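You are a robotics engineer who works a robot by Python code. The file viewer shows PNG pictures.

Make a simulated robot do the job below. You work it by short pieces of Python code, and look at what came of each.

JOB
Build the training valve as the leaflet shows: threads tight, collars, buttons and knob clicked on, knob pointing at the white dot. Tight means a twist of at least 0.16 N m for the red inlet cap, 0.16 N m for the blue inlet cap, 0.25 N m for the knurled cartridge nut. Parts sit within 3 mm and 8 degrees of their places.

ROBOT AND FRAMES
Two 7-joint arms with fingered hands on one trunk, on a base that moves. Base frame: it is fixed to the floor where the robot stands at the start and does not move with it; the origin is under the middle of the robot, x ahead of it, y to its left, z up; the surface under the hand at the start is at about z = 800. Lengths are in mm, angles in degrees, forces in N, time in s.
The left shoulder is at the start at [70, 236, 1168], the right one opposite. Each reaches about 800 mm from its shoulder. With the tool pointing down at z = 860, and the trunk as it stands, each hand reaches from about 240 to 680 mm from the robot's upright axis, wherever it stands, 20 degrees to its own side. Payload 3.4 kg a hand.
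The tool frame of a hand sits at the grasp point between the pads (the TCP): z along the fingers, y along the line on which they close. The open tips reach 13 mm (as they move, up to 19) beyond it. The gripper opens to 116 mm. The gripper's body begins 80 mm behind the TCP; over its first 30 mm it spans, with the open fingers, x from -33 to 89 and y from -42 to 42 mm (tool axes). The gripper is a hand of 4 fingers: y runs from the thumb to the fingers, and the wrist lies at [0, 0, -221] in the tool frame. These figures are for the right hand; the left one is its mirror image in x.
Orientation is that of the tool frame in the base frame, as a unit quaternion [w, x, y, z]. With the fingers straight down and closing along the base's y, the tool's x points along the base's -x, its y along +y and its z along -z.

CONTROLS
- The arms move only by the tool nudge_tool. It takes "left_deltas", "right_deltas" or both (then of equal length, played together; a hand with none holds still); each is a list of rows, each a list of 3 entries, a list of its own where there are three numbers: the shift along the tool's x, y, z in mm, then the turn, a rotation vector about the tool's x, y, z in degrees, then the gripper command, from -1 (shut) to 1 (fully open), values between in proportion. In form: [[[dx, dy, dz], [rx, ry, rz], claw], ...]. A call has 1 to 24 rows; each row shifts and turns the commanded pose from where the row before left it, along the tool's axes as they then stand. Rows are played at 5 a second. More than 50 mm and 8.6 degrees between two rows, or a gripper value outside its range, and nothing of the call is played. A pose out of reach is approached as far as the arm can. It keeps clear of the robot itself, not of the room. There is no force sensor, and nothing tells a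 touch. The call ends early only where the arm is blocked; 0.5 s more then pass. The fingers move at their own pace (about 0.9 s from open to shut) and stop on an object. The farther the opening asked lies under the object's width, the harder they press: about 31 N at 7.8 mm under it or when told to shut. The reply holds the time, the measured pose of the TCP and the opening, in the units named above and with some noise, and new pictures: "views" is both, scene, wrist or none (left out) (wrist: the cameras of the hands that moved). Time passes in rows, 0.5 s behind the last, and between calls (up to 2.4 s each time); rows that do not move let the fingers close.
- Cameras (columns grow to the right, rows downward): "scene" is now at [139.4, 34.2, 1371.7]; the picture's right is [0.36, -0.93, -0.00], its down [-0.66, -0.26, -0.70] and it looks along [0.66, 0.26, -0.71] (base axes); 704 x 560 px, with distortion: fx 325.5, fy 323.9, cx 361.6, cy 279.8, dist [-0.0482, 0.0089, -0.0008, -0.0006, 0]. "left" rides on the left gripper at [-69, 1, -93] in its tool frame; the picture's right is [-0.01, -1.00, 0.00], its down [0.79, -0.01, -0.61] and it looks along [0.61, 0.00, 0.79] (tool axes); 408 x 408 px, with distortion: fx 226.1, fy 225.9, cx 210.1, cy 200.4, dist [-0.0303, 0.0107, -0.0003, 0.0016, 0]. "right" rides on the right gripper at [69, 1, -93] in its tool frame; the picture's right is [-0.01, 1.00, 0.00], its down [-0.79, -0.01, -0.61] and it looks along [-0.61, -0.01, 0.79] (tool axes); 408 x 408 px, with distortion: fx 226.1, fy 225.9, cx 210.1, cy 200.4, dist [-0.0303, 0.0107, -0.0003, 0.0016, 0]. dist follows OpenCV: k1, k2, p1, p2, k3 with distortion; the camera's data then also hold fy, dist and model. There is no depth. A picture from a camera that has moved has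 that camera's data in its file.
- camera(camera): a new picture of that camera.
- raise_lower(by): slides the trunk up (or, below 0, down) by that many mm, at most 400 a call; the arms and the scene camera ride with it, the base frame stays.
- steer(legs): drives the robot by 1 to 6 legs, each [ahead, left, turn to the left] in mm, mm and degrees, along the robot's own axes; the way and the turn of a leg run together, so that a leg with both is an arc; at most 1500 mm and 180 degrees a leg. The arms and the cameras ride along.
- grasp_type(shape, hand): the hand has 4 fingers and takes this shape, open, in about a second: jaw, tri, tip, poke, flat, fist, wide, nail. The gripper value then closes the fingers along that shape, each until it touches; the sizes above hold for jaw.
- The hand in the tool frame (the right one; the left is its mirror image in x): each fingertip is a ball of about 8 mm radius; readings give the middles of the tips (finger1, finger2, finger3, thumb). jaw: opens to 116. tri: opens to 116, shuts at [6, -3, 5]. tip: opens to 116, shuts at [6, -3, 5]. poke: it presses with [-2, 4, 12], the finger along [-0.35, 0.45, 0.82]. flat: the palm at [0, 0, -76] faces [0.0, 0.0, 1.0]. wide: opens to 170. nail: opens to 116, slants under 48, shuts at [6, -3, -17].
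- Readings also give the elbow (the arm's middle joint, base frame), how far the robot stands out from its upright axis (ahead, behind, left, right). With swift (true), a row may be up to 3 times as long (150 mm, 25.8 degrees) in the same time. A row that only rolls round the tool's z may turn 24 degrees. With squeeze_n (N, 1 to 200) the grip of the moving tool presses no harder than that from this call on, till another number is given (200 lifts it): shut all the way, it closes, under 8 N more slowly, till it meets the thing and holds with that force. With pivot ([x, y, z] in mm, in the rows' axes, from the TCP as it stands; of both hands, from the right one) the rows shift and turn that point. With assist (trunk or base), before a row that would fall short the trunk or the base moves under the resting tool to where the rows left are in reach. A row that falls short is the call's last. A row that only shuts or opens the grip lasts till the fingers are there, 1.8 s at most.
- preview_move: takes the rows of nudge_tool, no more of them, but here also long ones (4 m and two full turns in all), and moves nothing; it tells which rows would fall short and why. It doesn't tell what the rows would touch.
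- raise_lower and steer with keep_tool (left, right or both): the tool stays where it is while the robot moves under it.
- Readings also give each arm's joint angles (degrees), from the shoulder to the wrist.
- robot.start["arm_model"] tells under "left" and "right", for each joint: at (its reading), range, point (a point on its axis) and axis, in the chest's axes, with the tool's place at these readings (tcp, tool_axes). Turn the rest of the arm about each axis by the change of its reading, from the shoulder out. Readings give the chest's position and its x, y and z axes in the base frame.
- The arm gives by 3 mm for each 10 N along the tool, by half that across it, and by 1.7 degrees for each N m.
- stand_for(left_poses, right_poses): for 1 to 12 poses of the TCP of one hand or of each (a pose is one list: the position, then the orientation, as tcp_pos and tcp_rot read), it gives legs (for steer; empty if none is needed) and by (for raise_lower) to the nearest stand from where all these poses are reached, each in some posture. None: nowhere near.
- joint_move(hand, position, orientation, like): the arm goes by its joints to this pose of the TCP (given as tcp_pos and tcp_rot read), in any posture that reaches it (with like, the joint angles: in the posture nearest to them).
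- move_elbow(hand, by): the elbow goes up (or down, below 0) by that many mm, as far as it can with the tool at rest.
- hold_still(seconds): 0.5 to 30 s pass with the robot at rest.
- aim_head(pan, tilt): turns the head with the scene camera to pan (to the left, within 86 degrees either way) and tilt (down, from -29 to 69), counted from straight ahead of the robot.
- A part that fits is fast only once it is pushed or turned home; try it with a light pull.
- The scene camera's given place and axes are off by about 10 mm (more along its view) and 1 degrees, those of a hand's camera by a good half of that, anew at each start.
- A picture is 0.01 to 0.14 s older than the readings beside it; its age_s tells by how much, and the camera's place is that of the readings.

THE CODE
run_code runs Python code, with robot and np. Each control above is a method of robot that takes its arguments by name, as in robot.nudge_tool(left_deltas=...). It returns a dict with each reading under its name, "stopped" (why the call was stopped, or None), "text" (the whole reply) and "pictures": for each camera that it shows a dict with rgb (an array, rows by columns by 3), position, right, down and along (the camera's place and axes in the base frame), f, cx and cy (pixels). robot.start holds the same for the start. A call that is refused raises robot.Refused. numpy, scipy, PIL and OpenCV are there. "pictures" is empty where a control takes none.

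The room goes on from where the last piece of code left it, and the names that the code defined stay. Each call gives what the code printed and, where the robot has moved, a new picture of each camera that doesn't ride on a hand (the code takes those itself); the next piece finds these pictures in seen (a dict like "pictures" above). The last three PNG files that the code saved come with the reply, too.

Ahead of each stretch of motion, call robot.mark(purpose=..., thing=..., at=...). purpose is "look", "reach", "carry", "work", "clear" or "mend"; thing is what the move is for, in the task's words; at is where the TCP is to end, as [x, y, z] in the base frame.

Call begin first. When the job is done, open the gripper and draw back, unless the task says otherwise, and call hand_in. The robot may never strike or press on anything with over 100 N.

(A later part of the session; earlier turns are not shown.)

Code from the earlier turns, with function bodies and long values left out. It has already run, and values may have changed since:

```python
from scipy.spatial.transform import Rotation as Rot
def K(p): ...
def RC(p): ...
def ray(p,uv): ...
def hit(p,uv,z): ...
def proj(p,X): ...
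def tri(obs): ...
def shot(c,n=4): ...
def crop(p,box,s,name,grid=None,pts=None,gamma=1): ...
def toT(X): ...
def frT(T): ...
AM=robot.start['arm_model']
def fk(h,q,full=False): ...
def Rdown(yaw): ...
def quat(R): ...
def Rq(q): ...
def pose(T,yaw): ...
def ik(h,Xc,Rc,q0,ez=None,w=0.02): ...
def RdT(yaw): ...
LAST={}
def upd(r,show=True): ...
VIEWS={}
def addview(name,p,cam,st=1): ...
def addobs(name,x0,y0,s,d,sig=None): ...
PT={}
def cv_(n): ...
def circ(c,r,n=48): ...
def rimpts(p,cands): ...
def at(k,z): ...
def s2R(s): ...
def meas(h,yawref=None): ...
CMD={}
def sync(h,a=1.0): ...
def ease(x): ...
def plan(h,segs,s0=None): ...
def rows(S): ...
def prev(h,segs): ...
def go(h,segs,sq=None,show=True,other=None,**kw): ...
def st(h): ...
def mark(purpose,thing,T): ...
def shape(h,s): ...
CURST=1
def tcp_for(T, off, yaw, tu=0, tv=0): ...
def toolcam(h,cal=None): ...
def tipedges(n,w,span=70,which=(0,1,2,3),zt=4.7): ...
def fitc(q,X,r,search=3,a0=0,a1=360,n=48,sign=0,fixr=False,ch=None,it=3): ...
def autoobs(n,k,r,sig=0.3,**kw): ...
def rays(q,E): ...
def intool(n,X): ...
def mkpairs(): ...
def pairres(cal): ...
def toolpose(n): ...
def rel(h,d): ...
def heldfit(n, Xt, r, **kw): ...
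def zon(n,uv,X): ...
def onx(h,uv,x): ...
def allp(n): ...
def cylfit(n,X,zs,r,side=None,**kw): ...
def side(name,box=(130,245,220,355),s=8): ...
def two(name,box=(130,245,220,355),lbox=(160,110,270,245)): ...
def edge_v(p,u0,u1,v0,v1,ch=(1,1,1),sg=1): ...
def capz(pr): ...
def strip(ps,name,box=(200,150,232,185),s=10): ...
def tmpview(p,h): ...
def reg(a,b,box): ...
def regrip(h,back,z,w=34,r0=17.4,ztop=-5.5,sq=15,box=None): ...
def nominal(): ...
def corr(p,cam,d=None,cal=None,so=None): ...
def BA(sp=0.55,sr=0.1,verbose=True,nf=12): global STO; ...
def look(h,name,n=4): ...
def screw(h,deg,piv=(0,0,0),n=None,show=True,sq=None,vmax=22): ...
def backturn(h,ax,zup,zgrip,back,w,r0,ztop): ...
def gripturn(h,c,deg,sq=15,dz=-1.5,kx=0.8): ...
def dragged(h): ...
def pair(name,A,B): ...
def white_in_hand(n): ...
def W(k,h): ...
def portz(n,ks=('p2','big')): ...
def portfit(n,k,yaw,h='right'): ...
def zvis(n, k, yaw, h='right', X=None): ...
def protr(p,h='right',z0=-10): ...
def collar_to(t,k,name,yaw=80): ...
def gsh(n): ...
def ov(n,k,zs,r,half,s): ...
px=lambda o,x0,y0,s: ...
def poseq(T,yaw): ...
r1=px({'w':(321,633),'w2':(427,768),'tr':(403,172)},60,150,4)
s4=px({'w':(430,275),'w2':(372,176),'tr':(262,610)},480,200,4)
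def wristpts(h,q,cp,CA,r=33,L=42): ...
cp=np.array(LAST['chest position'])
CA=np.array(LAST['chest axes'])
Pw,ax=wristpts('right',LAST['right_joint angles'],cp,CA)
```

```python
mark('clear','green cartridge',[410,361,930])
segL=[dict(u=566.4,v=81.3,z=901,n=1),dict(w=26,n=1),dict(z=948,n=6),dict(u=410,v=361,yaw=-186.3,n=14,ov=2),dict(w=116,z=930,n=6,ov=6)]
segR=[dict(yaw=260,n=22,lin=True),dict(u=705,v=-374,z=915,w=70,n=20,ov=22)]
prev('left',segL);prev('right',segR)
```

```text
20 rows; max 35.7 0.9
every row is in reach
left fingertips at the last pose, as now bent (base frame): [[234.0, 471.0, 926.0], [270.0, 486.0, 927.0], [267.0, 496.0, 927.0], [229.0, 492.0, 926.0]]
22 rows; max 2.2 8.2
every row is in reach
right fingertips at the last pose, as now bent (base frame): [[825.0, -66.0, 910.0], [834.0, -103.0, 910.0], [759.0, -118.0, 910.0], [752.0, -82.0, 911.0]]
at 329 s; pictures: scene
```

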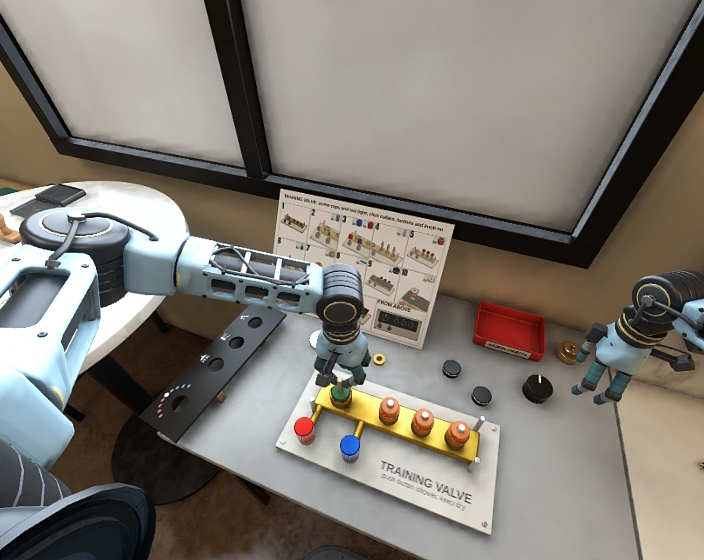

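```python
segL[-1]['w']=80
go('left',segL,other=segR)
S5=shot('scene',4);addview('S5',S5,'scene',CURST)
mark('reach','knurled cartridge nut',[825,-374,915])
r=upd(robot.steer(legs=[[120,0,0]]),False);print(r['stopped'],LAST['robot x, y, heading'],toT([*LAST['robot x, y, heading'][:2],0]))
CURST=max(v['st'] for v in VIEWS.values())+1
for h in CMD: sync(h);st(h)
P=look('right','R40',5);PL=look('left','L45',5);S=shot('scene',6);addview('S6',S,'scene',CURST)
crop(P,(0,0,408,408),2,'a.png',grid=20,gamma=.8);crop(PL,(0,0,408,408),2,'b.png',grid=20,gamma=.8)
```

```text
left t=333.7 at [410.3, 361.86, 928.7, -186.29, 0.25, 0.06] err [0.3, 0.86, -1.3, 0.01, 0.25, 0.06] w 80.7 q [86.2, 114.9, -110.2, 127.8, 76.0, -70.6, -80.8] el [126.0, 408.0, 1257.0] chest z 1262.6
   tips [[-18.9, 46.9, 5.4], [18.5, 48.2, 4.8], [19.6, -47.8, 5.3], [-19.0, -47.5, 4.9]]
right t=333.7 at [704.83, -373.11, 915.1, 259.85, 0.16, -0.04] err [-0.17, 0.89, 0.1, -0.15, 0.16, -0.04] w 68.4 q [79.0, 42.2, -95.7, 69.7, -93.1, 74.8, -141.9] el [430.0, -488.0, 1221.0] chest z 1262.6
   tips [[18.7, 41.5, 4.6], [-19.7, 43.2, 4.6], [-18.9, -41.5, 5.4], [17.7, -42.9, 3.8]]
None [277.2, 19.1, 21.0] [265.1 -83.1   0. ]
left t=335.8 at [527.88, 361.63, 929.9, -186.29, 0.36, 0.03] err [0.0, 0.0, 0.0, 0.0, 0.0, 0.0] w 80.7 q [86.2, 114.9, -110.2, 127.8, 76.0, -70.6, -80.8] el [245.0, 408.0, 1259.0] chest z 1262.1
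   tips [[-18.9, 46.9, 5.4], [18.5, 48.2, 4.8], [19.6, -47.8, 5.3], [-19.0, -47.5, 4.9]]
right t=335.8 at [822.68, -375.15, 915.7, 259.85, 0.16, -0.04] err [0.0, 0.0, 0.0, 0.0, 0.0, 0.0] w 68.4 q [79.0, 42.3, -95.7, 69.7, -93.1, 74.7, -141.9] el [549.0, -484.0, 1218.0] chest z 1262.1
   tips [[18.7, 41.5, 4.6], [-19.7, 43.2, 4.6], [-18.9, -41.5, 5.4], [17.7, -42.9, 3.8]]
at 336 s; pictures: scene, a.png, b.png
```

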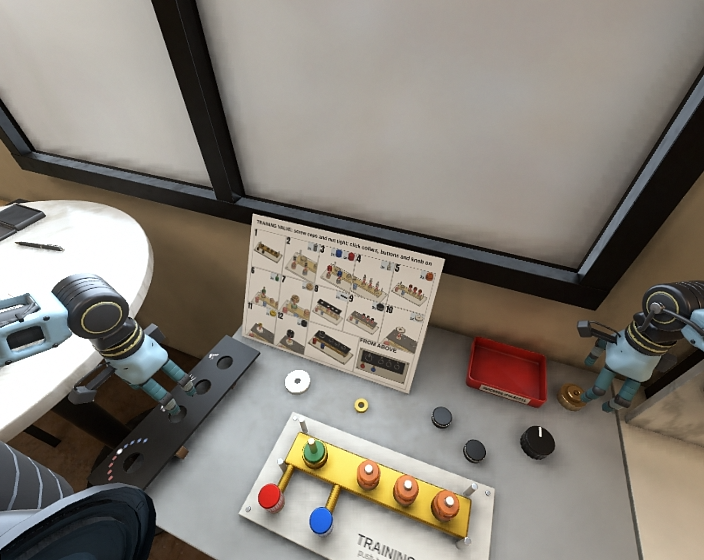

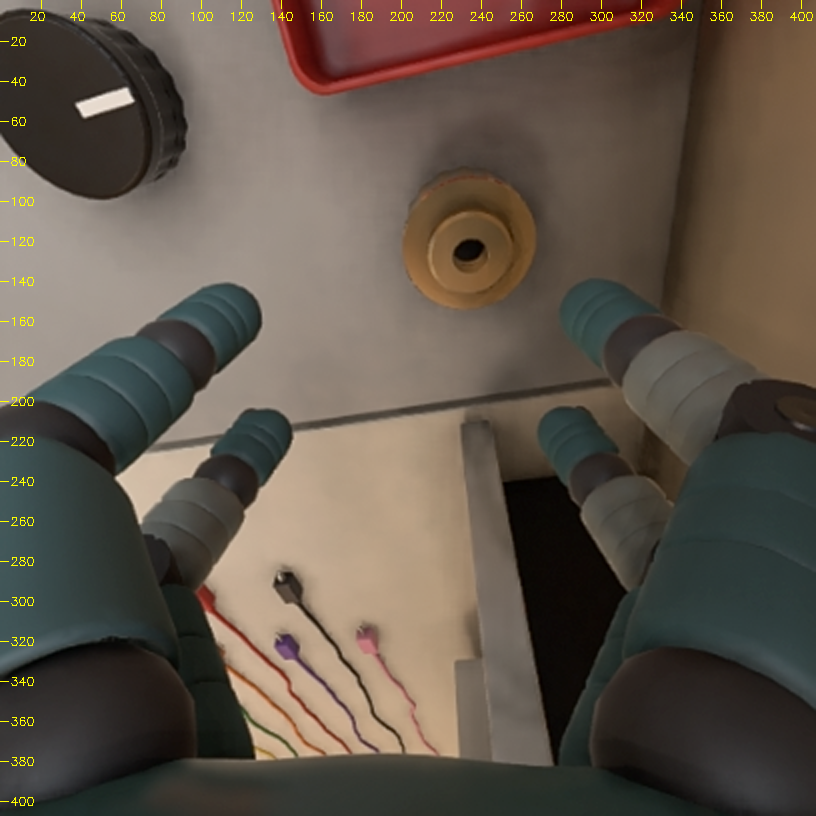

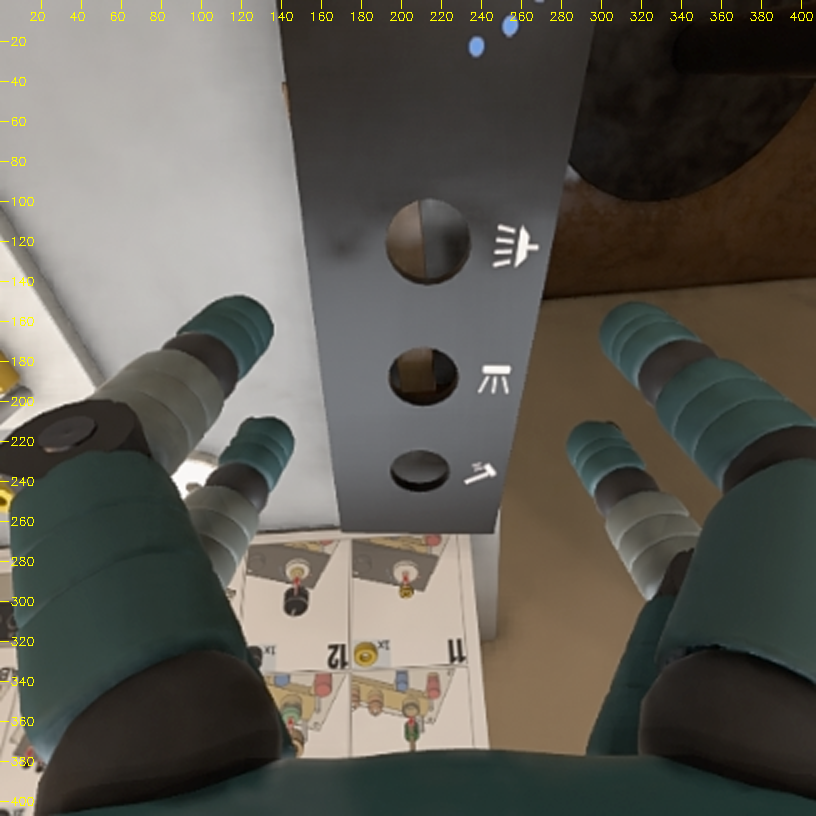

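```python
print({k:toT(v).round(1).tolist() for k,v in PT.items()})
print({n:list(v['obs']) for n,v in VIEWS.items() if v['cam']=='scene'})
ks=['ring','disc','btn1','btn2','pBL','pFL','pBR','pFR','nut','kline','s1','s2','s3']
ks=[k for k in ks if k in PT]
crop(S,(230,360,600,560),4,'a.png',pts=proj(cv_('S6'),np.array([PT[k] for k in ks])))
crop(P,(190,70,280,160),10,'b.png',grid=10,gamma=.7,pts=proj(cv_('R40'),PT['nut']))
crop(PL,(130,20,290,280),4,'c.png',grid=20,gamma=.55)
```

```text
{'disc': [675.9, 190.1, 810.2], 'red': [653.7, 98.7, 827.0], 'ring': [674.4, 41.5, 809.4], 'blue': [568.1, 209.6, 827.1], 'green': [462.7, 207.0, 879.0], 'grey1': [403.4, 252.5, 831.3], 'white1': [397.9, 202.4, 857.9], 'bFL': [422.9, 165.0, 811.1], 'sFL': [434.2, 154.1, 812.6], 'bBL': [611.5, 165.5, 811.0], 'sBL': [600.2, 153.9, 812.6], 'pBL': [585.1, 124.0, 869.1], 'pFL': [509.3, 123.9, 869.2], 'big': [547.1, 80.4, 854.1], 'p1': [546.5, -19.0, 854.8], 'inR': [460.0, 116.0, 849.1], 'inB': [459.7, 26.1, 849.1], 'grey2': [673.8, -50.1, 831.2], 'btn1': [707.2, -119.4, 816.4], 'btn2': [664.2, -190.4, 816.4], 'btn3': [418.1, -412.2, 816.4], 'white3': [733.5, -185.2, 857.8], 'nut': [842.2, -373.9, 833.5], 'kline': [723.5, -301.0, 832.5], 'col1': [727.2, -385.6, 830.8], 'col3': [484.9, -336.9, 830.8], 'pBR': [585.2, -185.1, 869.2], 'pFR': [509.4, -185.4, 869.1], 'sBR': [600.3, -221.2, 812.6], 'sFR': [434.2, -221.5, 812.6], 'bBR': [611.8, -232.4, 811.0], 'bFR': [422.8, -233.3, 811.0], 'p2': [547.1, -83.5, 854.9], 'p3': [547.1, -148.5, 854.8], 'white2': [389.4, -151.0, 857.9], 'col2': [658.0, -383.1, 830.8], 's1': [546.5, -19.0, 887.3], 's2': [547.1, -83.5, 887.3], 's3': [547.1, -148.5, 887.3]}
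{'S0': ['disc', 'red', 'ring', 'blue', 'green', 'grey1', 'white1', 'bFL', 'sFL', 'bBL', 'sBL', 'pBL', 'pFL', 'big', 'p1', 'inR', 'inB', 'grey2', 'btn1', 'btn2', 'btn3', 'white3', 'nut', 'kline', 'col1', 'col3', 'pBR', 'pFR', 'sBR', 'sFR', 'bBR', 'bFR', 'p2', 'p3', 'white2'], 'S1': ['disc', 'red', 'ring', 'blue', 'green', 'grey1', 'white1', 'bFL', 'sFL', 'bBL', 'sBL', 'pBL', 'pFL', 'big', 'p1', 'inR', 'inB', 'grey2', 'btn1', 'btn2', 'white3', 'nut', 'kline', 'col1', 'col2', 'col3', 'pBR', 'pFR', 'sBR', 'sFR', 'bBR', 'bFR', 'p2', 'p3', 'white2'], 'S3': [], 'S4': [], 'S5': [], 'S6': []}
at 336 s; pictures: a.png, b.png, c.png
```

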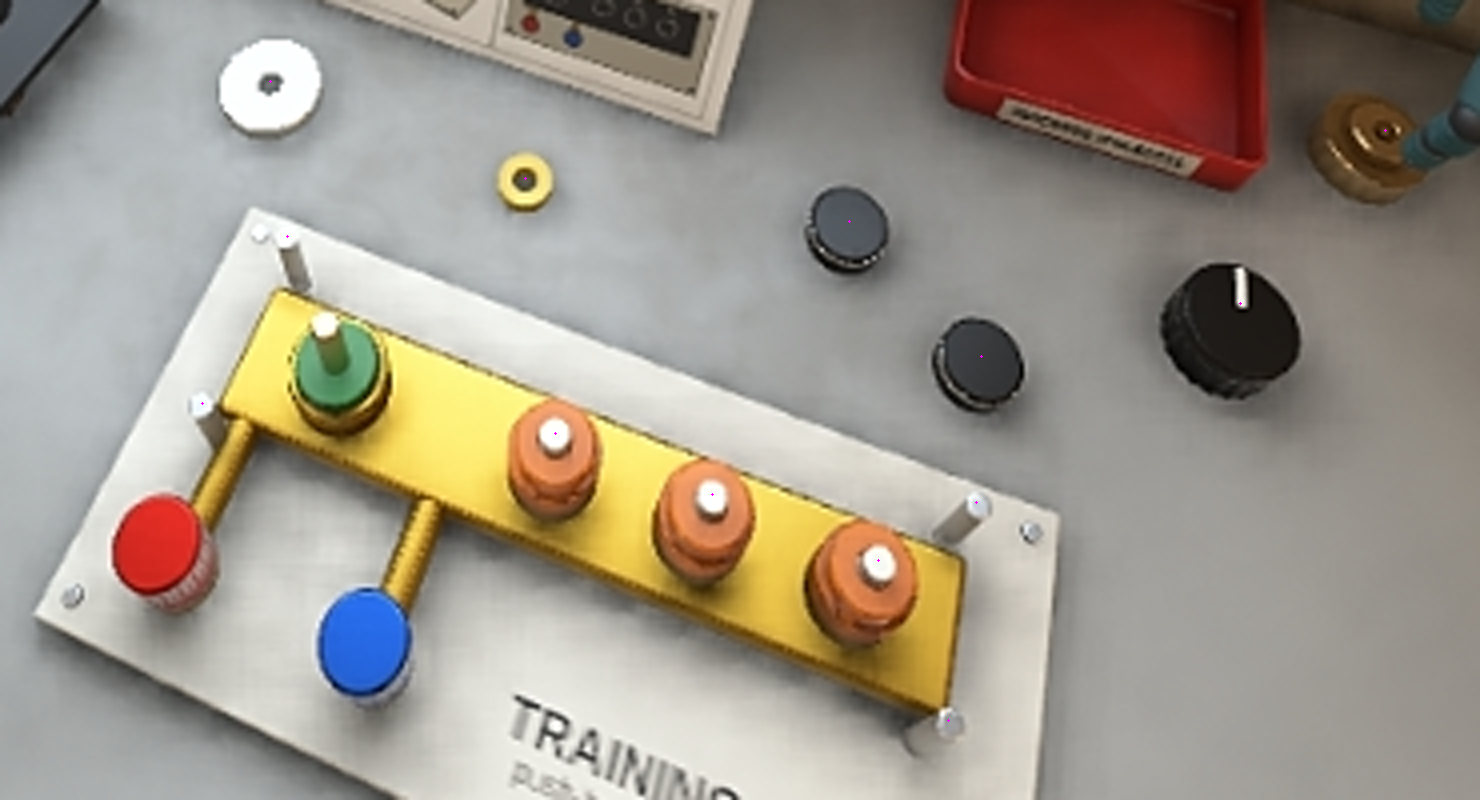

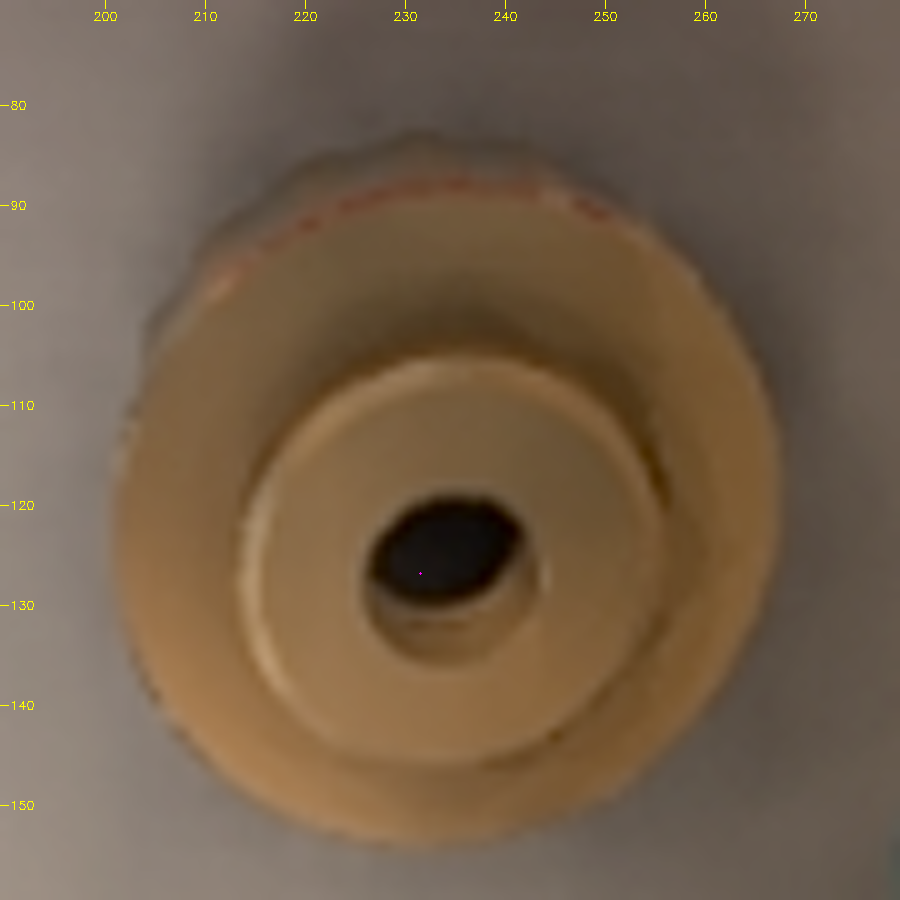

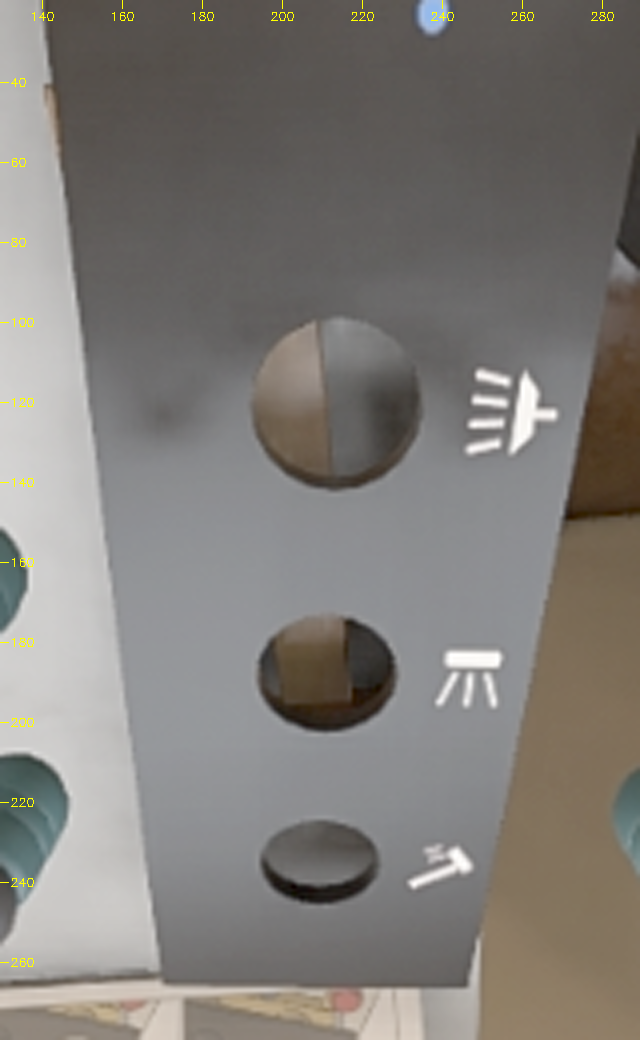

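```python
addobs('S6',230,360,4,dict(disc=(269,84),ring=(525,180),pBL=(287,240),pFL=(202,405),pBR=(977,505),pFR=(949,722),btn1=(849,224),btn2=(981,358),nut=(1385,132),kline=(1241,306),sBL=(260,233),sFL=(72,596),sBR=(1030,532),bFL=(36,611),bBL=(252,208),bBR=(1059,515)),0.45)
addobs('R40',190,70,10,dict(nut=(453,580)),0.3)
addobs('R40',0,0,2,dict(kline=(80,110)),0.5)
BA()
print({k:toT(PT[k]).round(1).tolist() for k in ['nut','kline','big']})
o=fitc('R40',PT['nut'],6.9,search=4);print(o['T'],o['r'],o['res'],intool('R40',o['c']))
o2=fitc('R40',o['c'],16.3,search=3);print(o2['T'],o2['r'],o2['res'])
for z in (820,822,824,826):
    o3=fitc('R40',[*o['c'][:2],z],27,search=3,a0=150,a1=390);print(o3['T'],o3['r'],o3['res'])
crop(P,(190,70,280,160),10,'b.png',grid=10,gamma=.7,pts=np.r_[o['E'],o2['E'],o3['E']])
```

```text
R40 rms 0.05 vd [-0.07, 0.05, 0.03, 0.0, 0.01, -0.02] {}
S6 rms 0.19 vd [0.08, -0.01, 0.02, 0.0, -0.05, 0.0] {}
scene [1.71, 3.64, 2.33, 0.24, 0.66, -0.1] bias T [ 0.   0.3 -0.1]
left [-4.29, -1.95, -0.37, 0.28, 0.52, -0.31] bias T [-0.1 -0.6 -0.2]
right [2.45, 0.81, 4.01, -0.09, -0.07, -0.05] bias T [ 0.  -0.1  0.4]
{0: array([ 0.1, -0.1, -0. ]), 2: array([-0.2,  0.4,  0. ])} cost 80.80889195334773
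{'nut': [844.5, -374.9, 831.4], 'kline': [724.0, -301.4, 831.9], 'big': [547.1, 80.4, 854.1]}
[ 844.3 -375.1  831.4] 6.876100495026522 0.08377134936255026 [ 3.4 21.4 84.6]
[ 844.2 -374.2  831.4] 16.21606421907467 0.18959390480865668
[ 844.7 -375.7  820. ] 27.346170713084586 0.16585467748214996
[ 844.6 -375.   822. ] 27.073744045254568 0.14712936963913759
[ 844.5 -374.3  824. ] 26.780433717565774 0.14857290398298573
[ 844.4 -373.6  826. ] 26.48162019349166 0.16285435048818792
at 336 s; pictures: b.png
```

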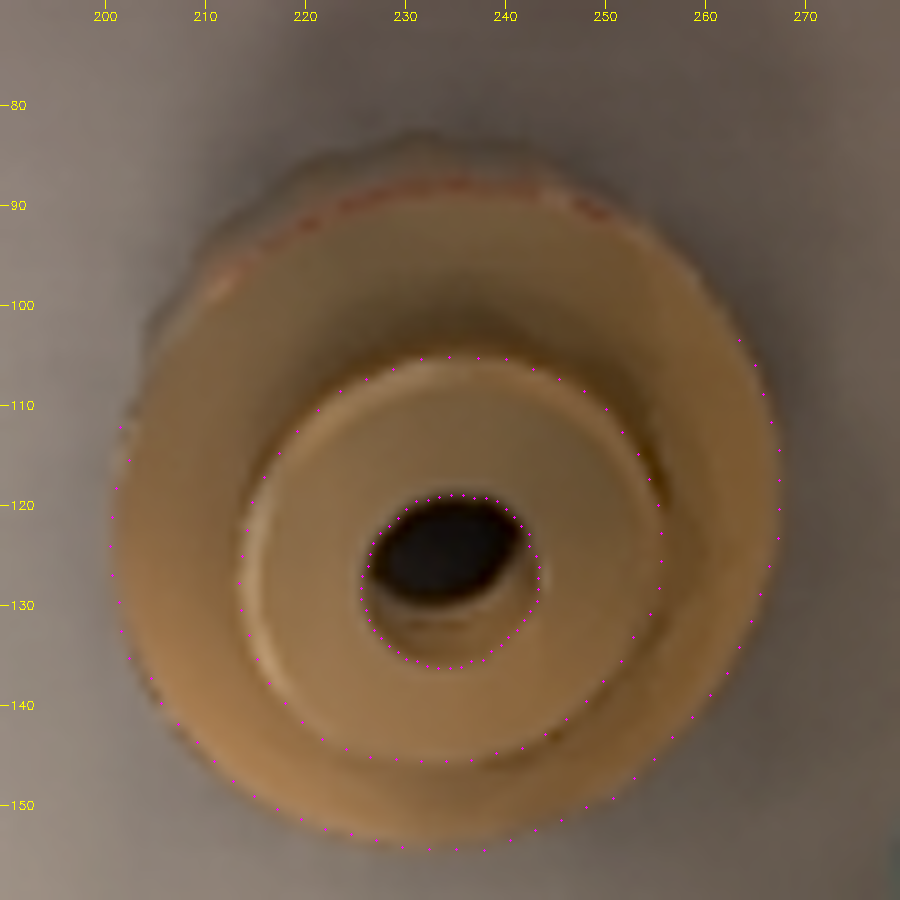

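```python
t=intool('R40',o['c']);p=rel('right',[t[0],t[1],t[2]+10.5]);print(p)
mark('reach','knurled cartridge nut',p)
go('right',[dict(u=p[0],v=p[1],w=60,n=5),dict(z=p[2],n=8,ov=5)])
P=look('right','R41',4)
o=heldfit('R41',[0,0,-10.5],6.9,search=5);print(o['t'],o['r'],o['res'])
o3=heldfit('R41',[0,0,-1],27,search=4,a0=159-40,a1=159+40,fixr=True);print(o3['t'],o3['r'],o3['res'])
crop(P,(110,110,310,290),5,'b.png',grid=10,gamma=.7,pts=np.r_[o['E'],o3['E']])
```

```text
[ 844.4 -375.3  820.6]
right t=337.8 at [844.35, -374.93, 819.9, 259.85, 0.26, 0.01] err [-0.04, 0.35, -0.74, 0.0, 0.1, 0.06] w 59.4 q [68.8, 27.9, -95.4, 43.5, -91.9, 65.7, -153.3] el [570.0, -430.0, 1168.0] chest z 1263.3
   tips [[19.3, 38.0, 4.9], [-18.9, 38.0, 5.2], [-19.1, -37.2, 4.7], [18.0, -37.9, 4.7]]
[  0.1   0.1 -10.5] 7.046762483842518 0.10619733010601635
[ 0.3  0.2 -1. ] 27.0 0.08637179616842247
at 338 s; pictures: scene, b.png
```

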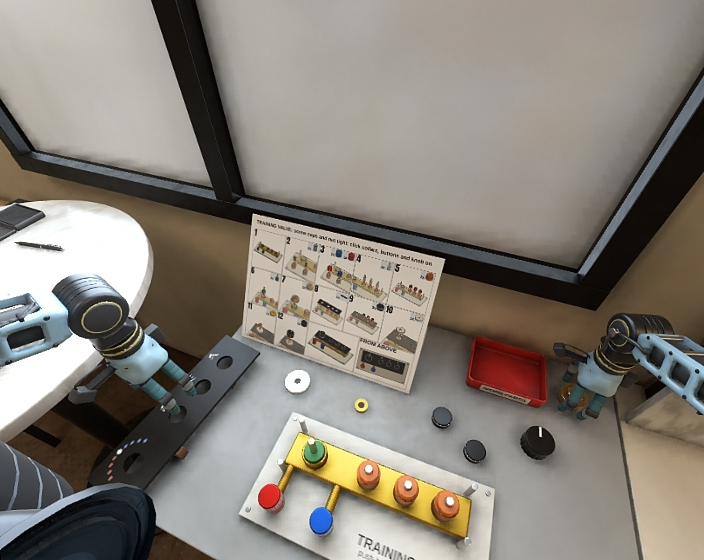

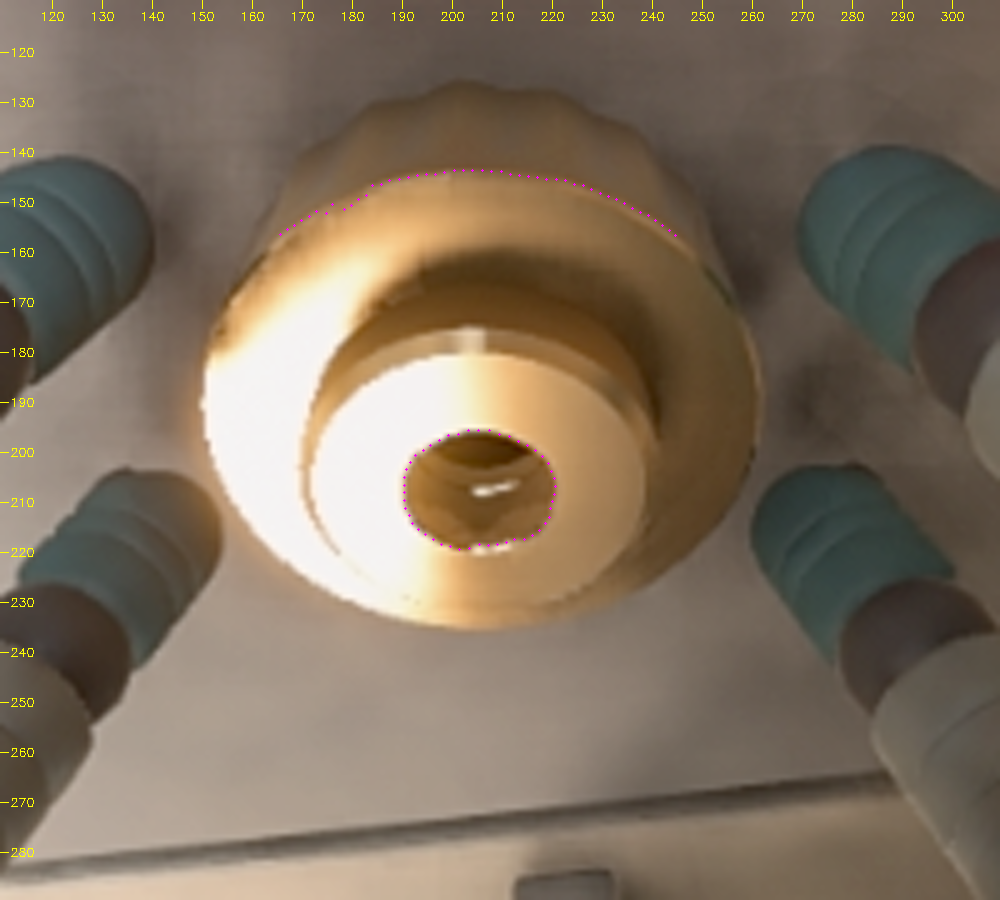

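```python
T=W('big','right');print(T)
def simq(h,segs,step=3):
    S_=plan(h,segs);cp=np.array(LAST['chest position']);CA=np.array(LAST['chest axes']);q=np.array(LAST[h+'_joint angles'])
    for i in list(range(step,len(S_),step))+[len(S_)-1]:
        s=S_[i];q,e,el=ik(h,CA@(frT(s[:3])-cp),CA@s2R(s),q);print(i,s[:4].round().tolist(),q.round().tolist(),round(e,1),toT(cp+el@CA).round().tolist())
segs=[dict(z=936,n=9),dict(u=T[0],n=21,ov=7),dict(v=T[1],n=19,ov=18),dict(yaw=350,n=18,ov=18)]
prev('right',segs);simq('right',segs)
```

```text
[547.1  80.5 853.6]
24 rows; max 43.2 7.8
every row is in reach
right fingertips at the last pose, as now bent (base frame): [[454.0, 308.0, 930.0], [491.0, 316.0, 930.0], [506.0, 242.0, 930.0], [470.0, 234.0, 930.0]]
3 [843.0, -375.0, 849.0, 260.0] [72.0, 31.0, -96.0, 50.0, -92.0, 68.0, -150.0] 0.0 [567.0, -444.0, 1183.0]
6 [819.0, -372.0, 907.0, 260.0] [78.0, 42.0, -95.0, 70.0, -94.0, 74.0, -141.0] 0.0 [549.0, -487.0, 1214.0]
9 [770.0, -327.0, 936.0, 266.0] [81.0, 48.0, -96.0, 90.0, -96.0, 77.0, -133.0] 0.0 [534.0, -508.0, 1227.0]
12 [707.0, -239.0, 936.0, 282.0] [80.0, 43.0, -98.0, 105.0, -100.0, 78.0, -129.0] 0.0 [548.0, -491.0, 1224.0]
15 [641.0, -129.0, 936.0, 305.0] [80.0, 27.0, -99.0, 110.0, -103.0, 80.0, -130.0] 0.0 [585.0, -423.0, 1215.0]
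18 [587.0, -23.0, 936.0, 327.0] [78.0, 6.0, -99.0, 102.0, -104.0, 83.0, -139.0] 0.0 [601.0, -325.0, 1202.0]
21 [554.0, 53.0, 936.0, 344.0] [76.0, -10.0, -99.0, 90.0, -104.0, 84.0, -152.0] 0.0 [588.0, -248.0, 1196.0]
24 [547.0, 80.0, 936.0, 350.0] [75.0, -16.0, -98.0, 83.0, -104.0, 84.0, -159.0] 0.0 [578.0, -221.0, 1194.0]
24 [547.0, 80.0, 936.0, 350.0] [75.0, -16.0, -98.0, 83.0, -104.0, 84.0, -159.0] 0.0 [578.0, -221.0, 1194.0]
at 338 s; pictures: scene
```

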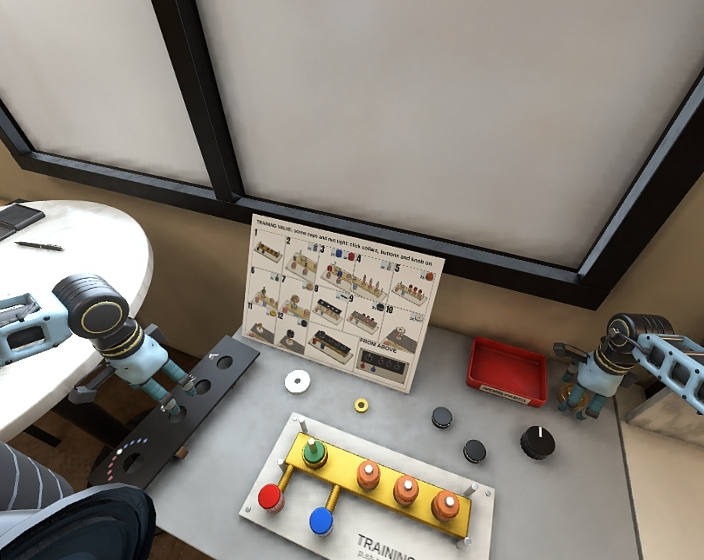

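```python
go('right',[dict(w=0,n=1),dict(n=2)],sq=18)
P0=shot('right',3);o=heldfit(tmpview(P0,'right'),[0,0,-11.5],6.9,search=5);print(o['t'],o['r'],o['res'])
assert np.abs(o['t'][:2]).max()<2.5
p=tcp_for([T[0],T[1],915],[o['t'][0],o['t'][1],19],352);print(p)
mark('carry','knurled cartridge nut',p)
go('right',[dict(z=p[2],n=9),dict(u=p[0],n=21,ov=7),dict(v=p[1],n=19,ov=18),dict(yaw=352,n=18,ov=18)])
P=look('right','R42',4)
crop(P,(110,70,310,270),5,'b.png',grid=10,gamma=.8)
```

```text
right t=339.4 at [843.69, -376.06, 819.1, 259.85, 0.16, -0.04] err [-0.7, -0.79, -1.54, 0.0, 0.0, 0.0] w 35.6 q [68.7, 27.9, -95.5, 43.5, -92.0, 65.6, -153.3] el [570.0, -430.0, 1168.0] chest z 1263.3
   tips [[19.2, 26.3, 4.7], [-18.4, 25.1, 4.7], [-18.6, -23.3, 4.0], [19.0, -24.6, 4.4]]
[  0.3   0.5 -11.5] 7.04644530957388 0.0728469625495074
[547.3  80.  934. ]
right t=344.9 at [547.05, 81.32, 932.3, 351.75, 0.14, 0.08] err [-0.24, 1.35, -1.7, -0.25, -0.02, 0.13] w 35.3 q [77.6, -16.6, -100.8, 83.7, -101.1, 81.4, -159.8] el [583.0, -221.0, 1203.0] chest z 1264.0
   tips [[18.6, 24.8, 5.0], [-19.6, 23.9, 3.7], [-18.6, -23.3, 4.0], [19.5, -24.1, 4.0]]
at 345 s; pictures: scene, b.png
```

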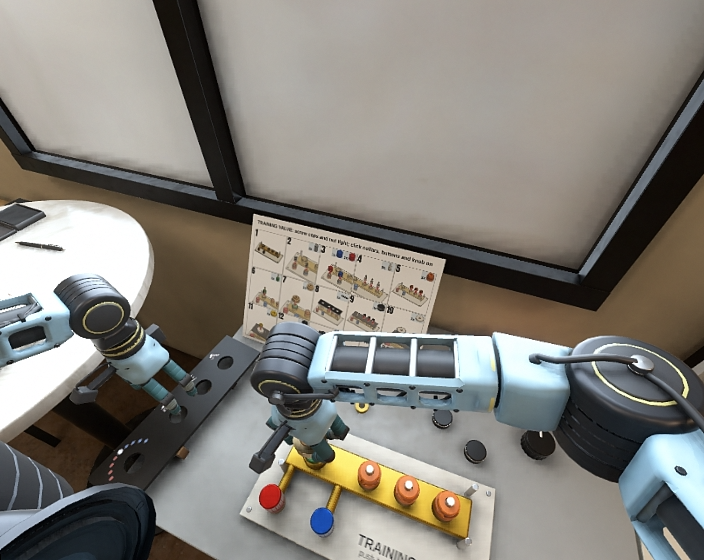

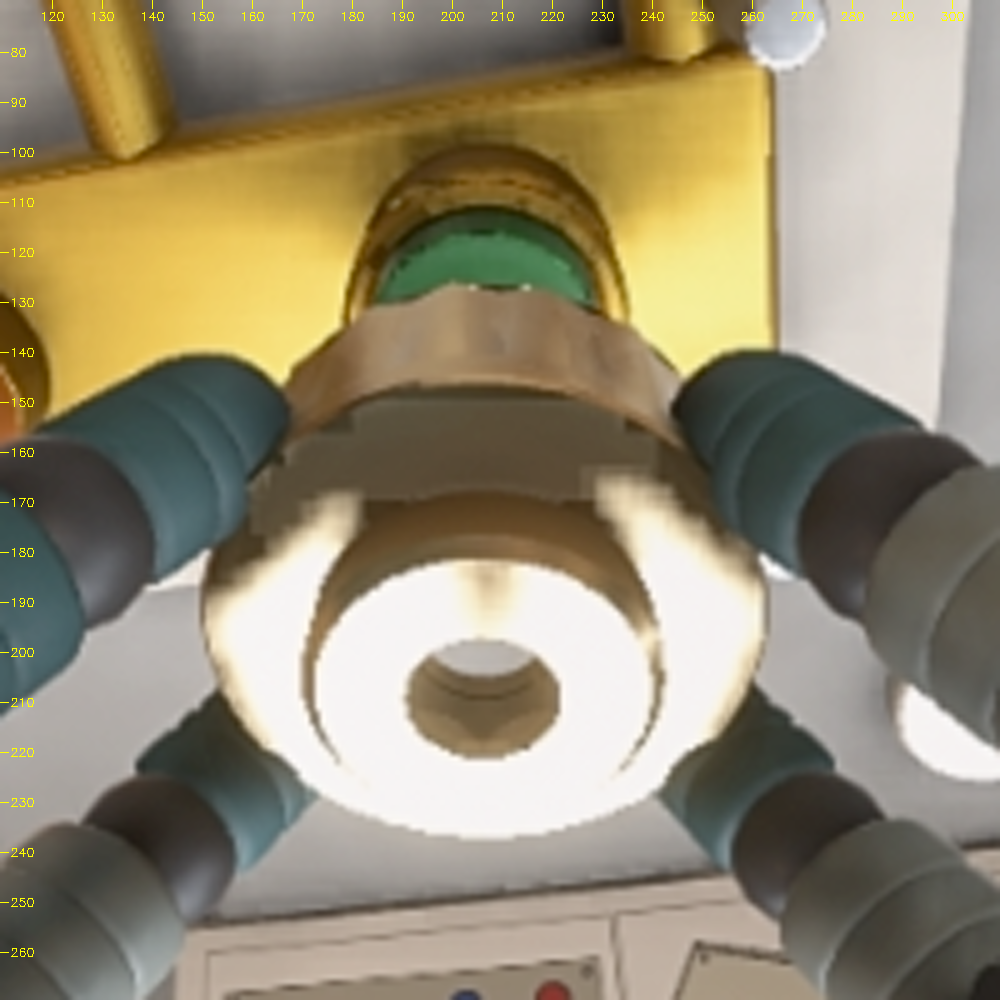

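```python
def bigfit(n,yaw,h='right'):
    ca=yaw+(180 if h=='right' else 0);E=[];ts=[]
    for r,z,kw in ((18.3,854,dict(sign=1)),(21,836,dict(sign=1)),(17.0,862,dict(ch=(0,-1,0)))):
        o=fitc(n,at('big',z),r,search=2,a0=ca-60,a1=ca+60,fixr=True,**kw);print(r,z,intool(n,o['c']),round(o['res'],2));E.append(o['E']);ts.append(intool(n,o['c']))
    print('model',intool(n,PT['big']));return np.mean(ts,0),np.vstack(E)
tb,E=bigfit('R42',352)
o=heldfit('R42',[0,0,-12],6.9,search=5,sign=1);print('hole',o['t'],o['r'],o['res'])
o3=heldfit('R42',[0,0,-2.5],27,search=4,a0=-21-50,a1=-21+50,sign=-1,fixr=True);print('far flange',o3['t'],o3['r'],o3['res'])
o4=heldfit('R42',[0,0,18.5],27,search=3,a0=159-35,a1=159+35,fixr=True);print('bottom',o4['t'],o4['res'])
o5=heldfit('R41',[0,0,19],27,search=3,a0=159-35,a1=159+35,fixr=True);print('bottom before',o5['t'],o5['res'])
# stem top from scene
for n in ('S5','S6'):
    s=fitc(n,at('big',908),5.5,search=2.5,sign=-1);print(n,s['T'],s['r'])
crop(P,(150,80,270,240),6,'b.png',grid=10,gamma=.8,pts=np.r_[E,o['E'],o3['E'],o4['E']])
```

```text
18.3 854 [ 0.1 -0.3 79.5] 0.14
21 836 [ 1.7 -0.4 97.5] 0.07
17.0 862 [-0.6 -0.3 71.5] 0.12
model [-0.6 -2.9 79.5]
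hole [  0.5   0.6 -12. ] 6.996204678001943 0.055046180152454285
far flange [-0.1  0.3 -2.5] 27.0 0.08945257901810524
bottom [ 0.7  0.7 18.5] 0.30567107682348177
bottom before [ 0.7  0.2 19. ] 0.24625669579788362
S5 [547.2  80.9 908. ] 5.207512938457768
S6 [547.2  81.3 908. ] 4.977211539479741
at 345 s; pictures: b.png
```

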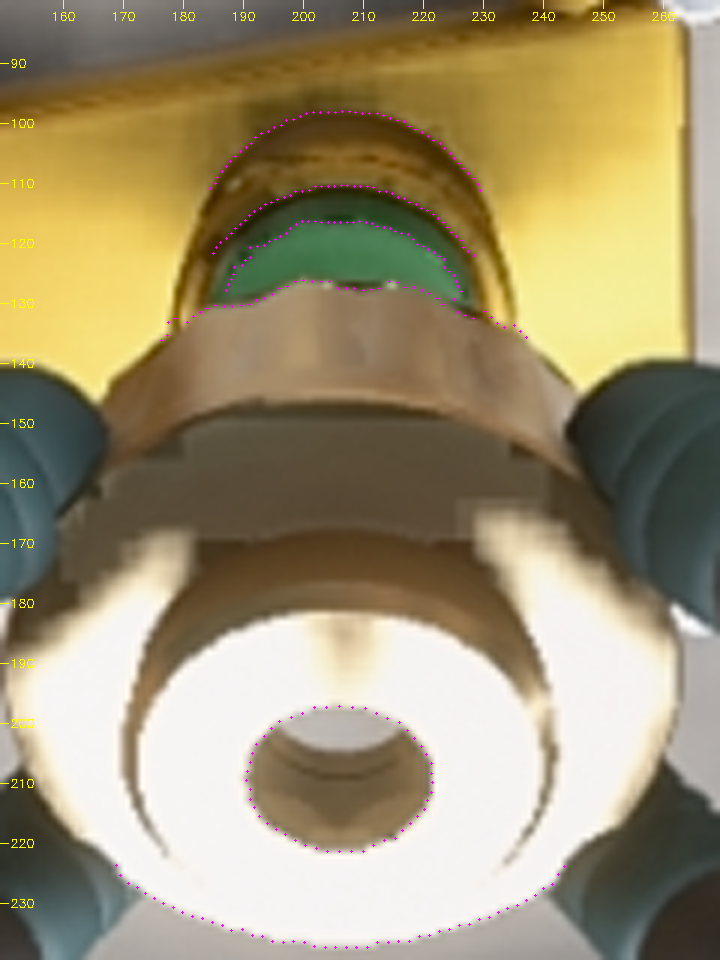

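```python
go('right',[dict(dv=0.2,z=905,n=7)])
P=look('right','R43',4)
tb,E=bigfit('R43',352)
o=heldfit('R43',[0,0,-12],6.9,search=5,sign=1);print('hole',o['t'],o['r'],o['res'])
crop(P,(150,80,270,240),6,'b.png',grid=10,gamma=.8)
```

```text
right t=347.0 at [547.36, 81.3, 903.7, 351.75, 0.14, 0.08] err [0.07, 1.13, -1.3, -0.25, -0.02, 0.13] w 35.4 q [75.1, -17.1, -104.1, 81.4, -102.9, 78.3, -160.5] el [576.0, -219.0, 1192.0] chest z 1264.0
   tips [[18.6, 24.8, 5.0], [-19.6, 23.9, 3.7], [-18.6, -23.3, 4.0], [19.2, -25.0, 4.3]]
18.3 854 [-0.3 -1.  50.8] 0.11
21 836 [-0.4 -1.6 68.8] 0.21
17.0 862 [ 1.9 -1.8 42.8] 0.37
model [ 0.  -1.6 50.8]
hole [  0.5   0.3 -12. ] 6.954213683905037 0.07072609775264205
at 347 s; pictures: scene, b.png
```

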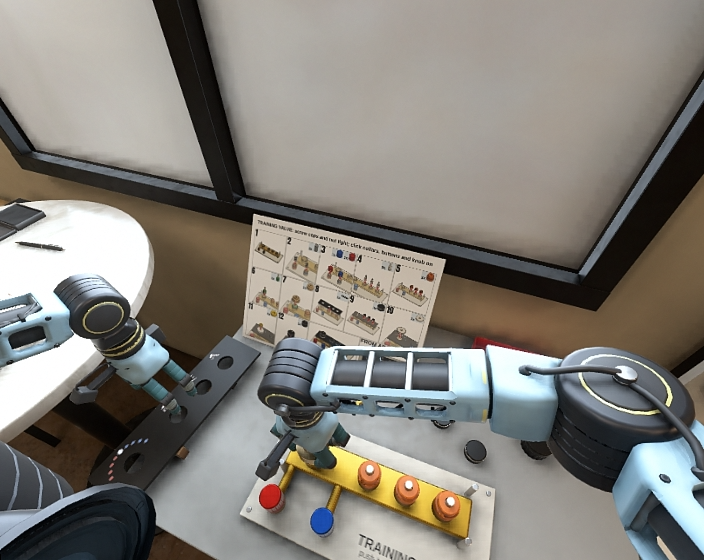

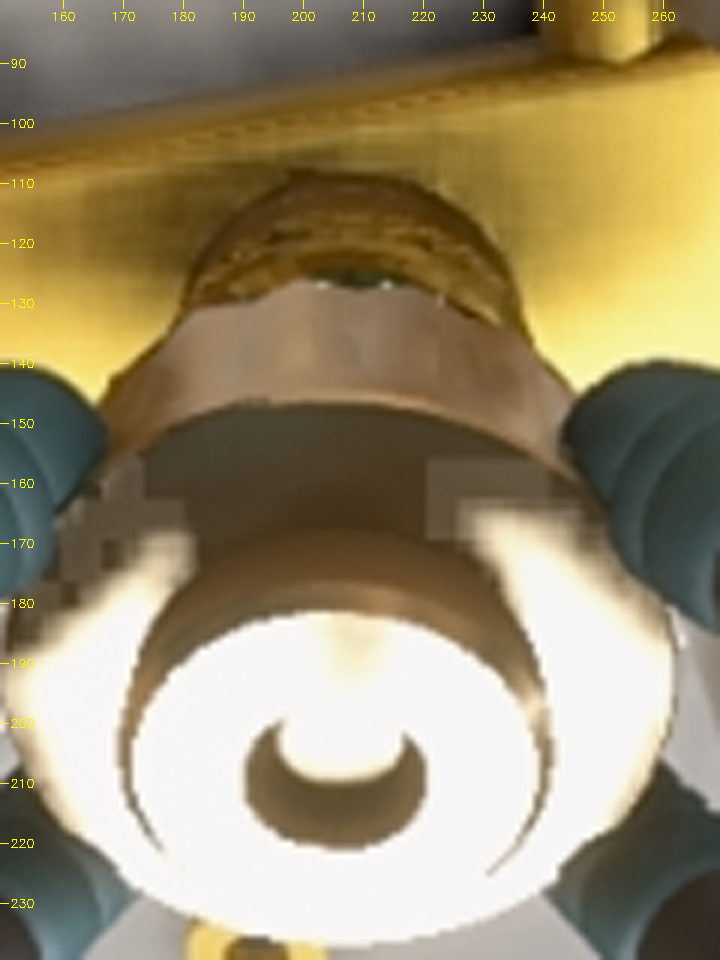

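```python
p=rel('right',[0,-0.9,0])
mark('carry','knurled cartridge nut',[p[0],p[1],871])
go('right',[dict(u=p[0],v=p[1],z=871.5,n=8),dict(n=1)])
P=look('right','R44',4)
o3=heldfit('R44',[0,0,-2.5],27,search=4,a0=-21-50,a1=-21+50,sign=-1,fixr=True);print('far flange',o3['t'],o3['r'],o3['res'])
crop(P,(120,90,300,290),5,'b.png',grid=10,gamma=.8)
```

```text
right t=349.5 at [548.71, 82.28, 871.2, 351.75, 0.03, 0.11] err [1.55, 3.0, -0.3, -0.25, -0.13, 0.15] w 35.3 q [72.0, -18.1, -107.6, 77.5, -104.7, 74.9, -161.9] el [570.0, -213.0, 1174.0] chest z 1263.7
   tips [[18.6, 24.8, 5.0], [-19.6, 23.9, 3.7], [-18.6, -23.3, 4.0], [18.9, -23.8, 4.0]]
far flange [-0.1  0.1 -2.5] 27.0 0.09540365667032451
at 349 s; pictures: scene, b.png
```

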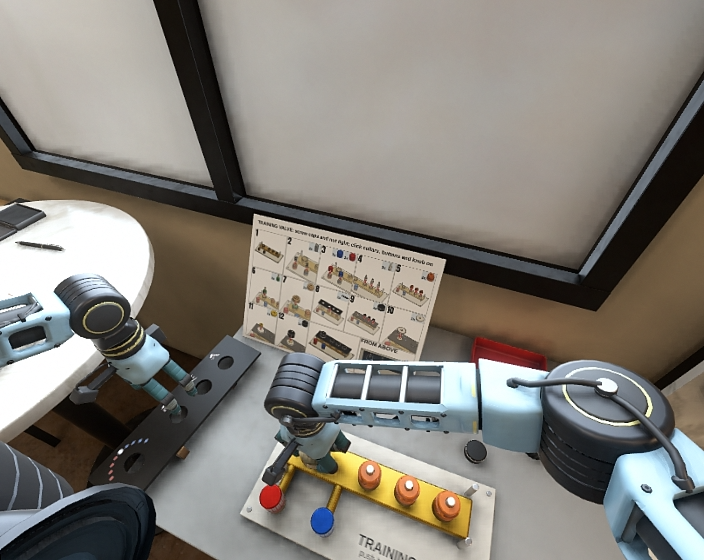

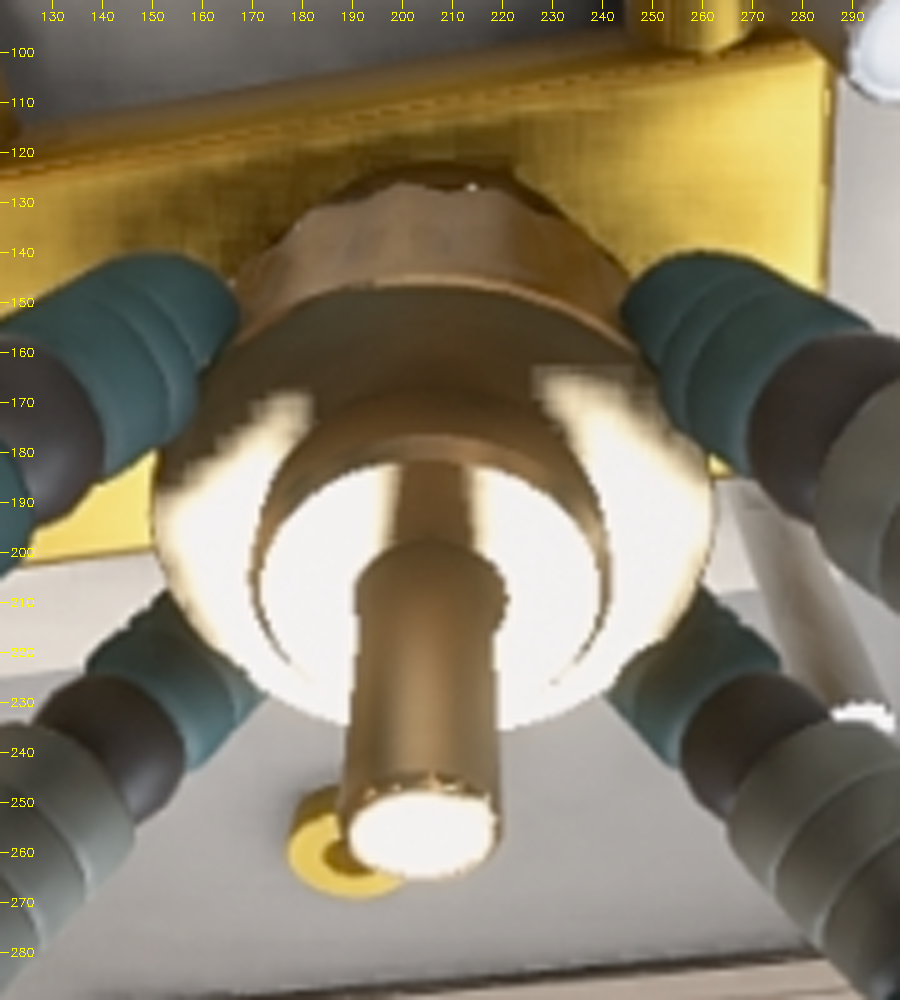

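```python
for n in ('R42','R43','R44'):
    s=fitc(n,PT['pFL'],4.6,search=6,sign=-1);t=intool(n,s['c']);R=s2R([0,0,0,351.75,0,0]);print(n,s['T'],round(s['r'],2),round(s['res'],2),'tcp by post',toT(PT['pFL']-R@t),'reading',toT(VIEWS[n]['tcp'][0]))
s=heldfit('R44',[0,0,-37],5.3,search=4,sign=-1);print('stem top',s['t'],s['r'])
for i in range(4):
    r=robot.camera(camera='right');print(toT(r['right_tcp_pos']) if 'right_tcp_pos' in r else list(r))
```

```text
R42 [509.6 126.  869.2] 4.67 0.12 tcp by post [546.6  81.2 933.8] reading [547.   81.3 932.3]
R43 [510.3 126.1 869.2] 4.56 0.13 tcp by post [546.4  79.9 905. ] reading [547.4  81.3 903.7]
R44 [509.9 126.  869.2] 4.51 0.11 tcp by post [547.7  80.1 871.7] reading [548.7  82.3 871.2]
stem top [ -1.1   0.1 -37. ] 5.183405777923997
['stopped', 'text', 'taken', 'pictures']
['stopped', 'text', 'taken', 'pictures']
['stopped', 'text', 'taken', 'pictures']
['stopped', 'text', 'taken', 'pictures']
at 349 s; pictures: none, as the robot has not moved
```

```python
mark('work','knurled cartridge nut',[547.8,80.8,869])
go('right',[dict(u=547.7,v=80.6,z=868.5,n=2)])
screw('right',326,[0.3,0.3,0])
P=look('right','R45',3)
print('dragged',dragged('right'))
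s=heldfit('R45',[0,0,-38],5.3,search=4,sign=-1);print('stem top',s['t'],s['r'])
crop(P,(120,90,300,290),5,'b.png',grid=10,gamma=.8)
```

```text
right t=350.6 at [548.69, 82.5, 870.9, 351.75, 0.11, -0.03] err [0.99, 1.9, 2.4, -0.25, -0.05, 0.01] w 35.4 q [71.8, -18.4, -107.7, 77.0, -104.7, 75.0, -162.0] el [567.0, -213.0, 1178.0] chest z 1264.1
   tips [[18.6, 24.8, 5.0], [-19.6, 23.9, 3.7], [-18.6, -23.3, 4.0], [19.1, -24.8, 3.9]]
right t=354.7 at [548.38, 81.98, 869.6, 26.04, -0.11, -0.23] err [0.53, 1.18, 1.1, 0.04, -0.26, -0.19] w 35.4 q [48.7, -15.5, -88.0, 76.8, -132.0, 92.9, 154.1] el [528.0, -224.0, 1097.0] chest z 1262.6
   tips [[18.6, 24.8, 5.0], [-19.6, 23.9, 3.7], [-18.6, -23.3, 4.0], [19.1, -24.8, 3.9]]
dragged False
stem top [ -2.2  -0.2 -38. ] 5.255306244163836
at 355 s; pictures: scene, b.png
```

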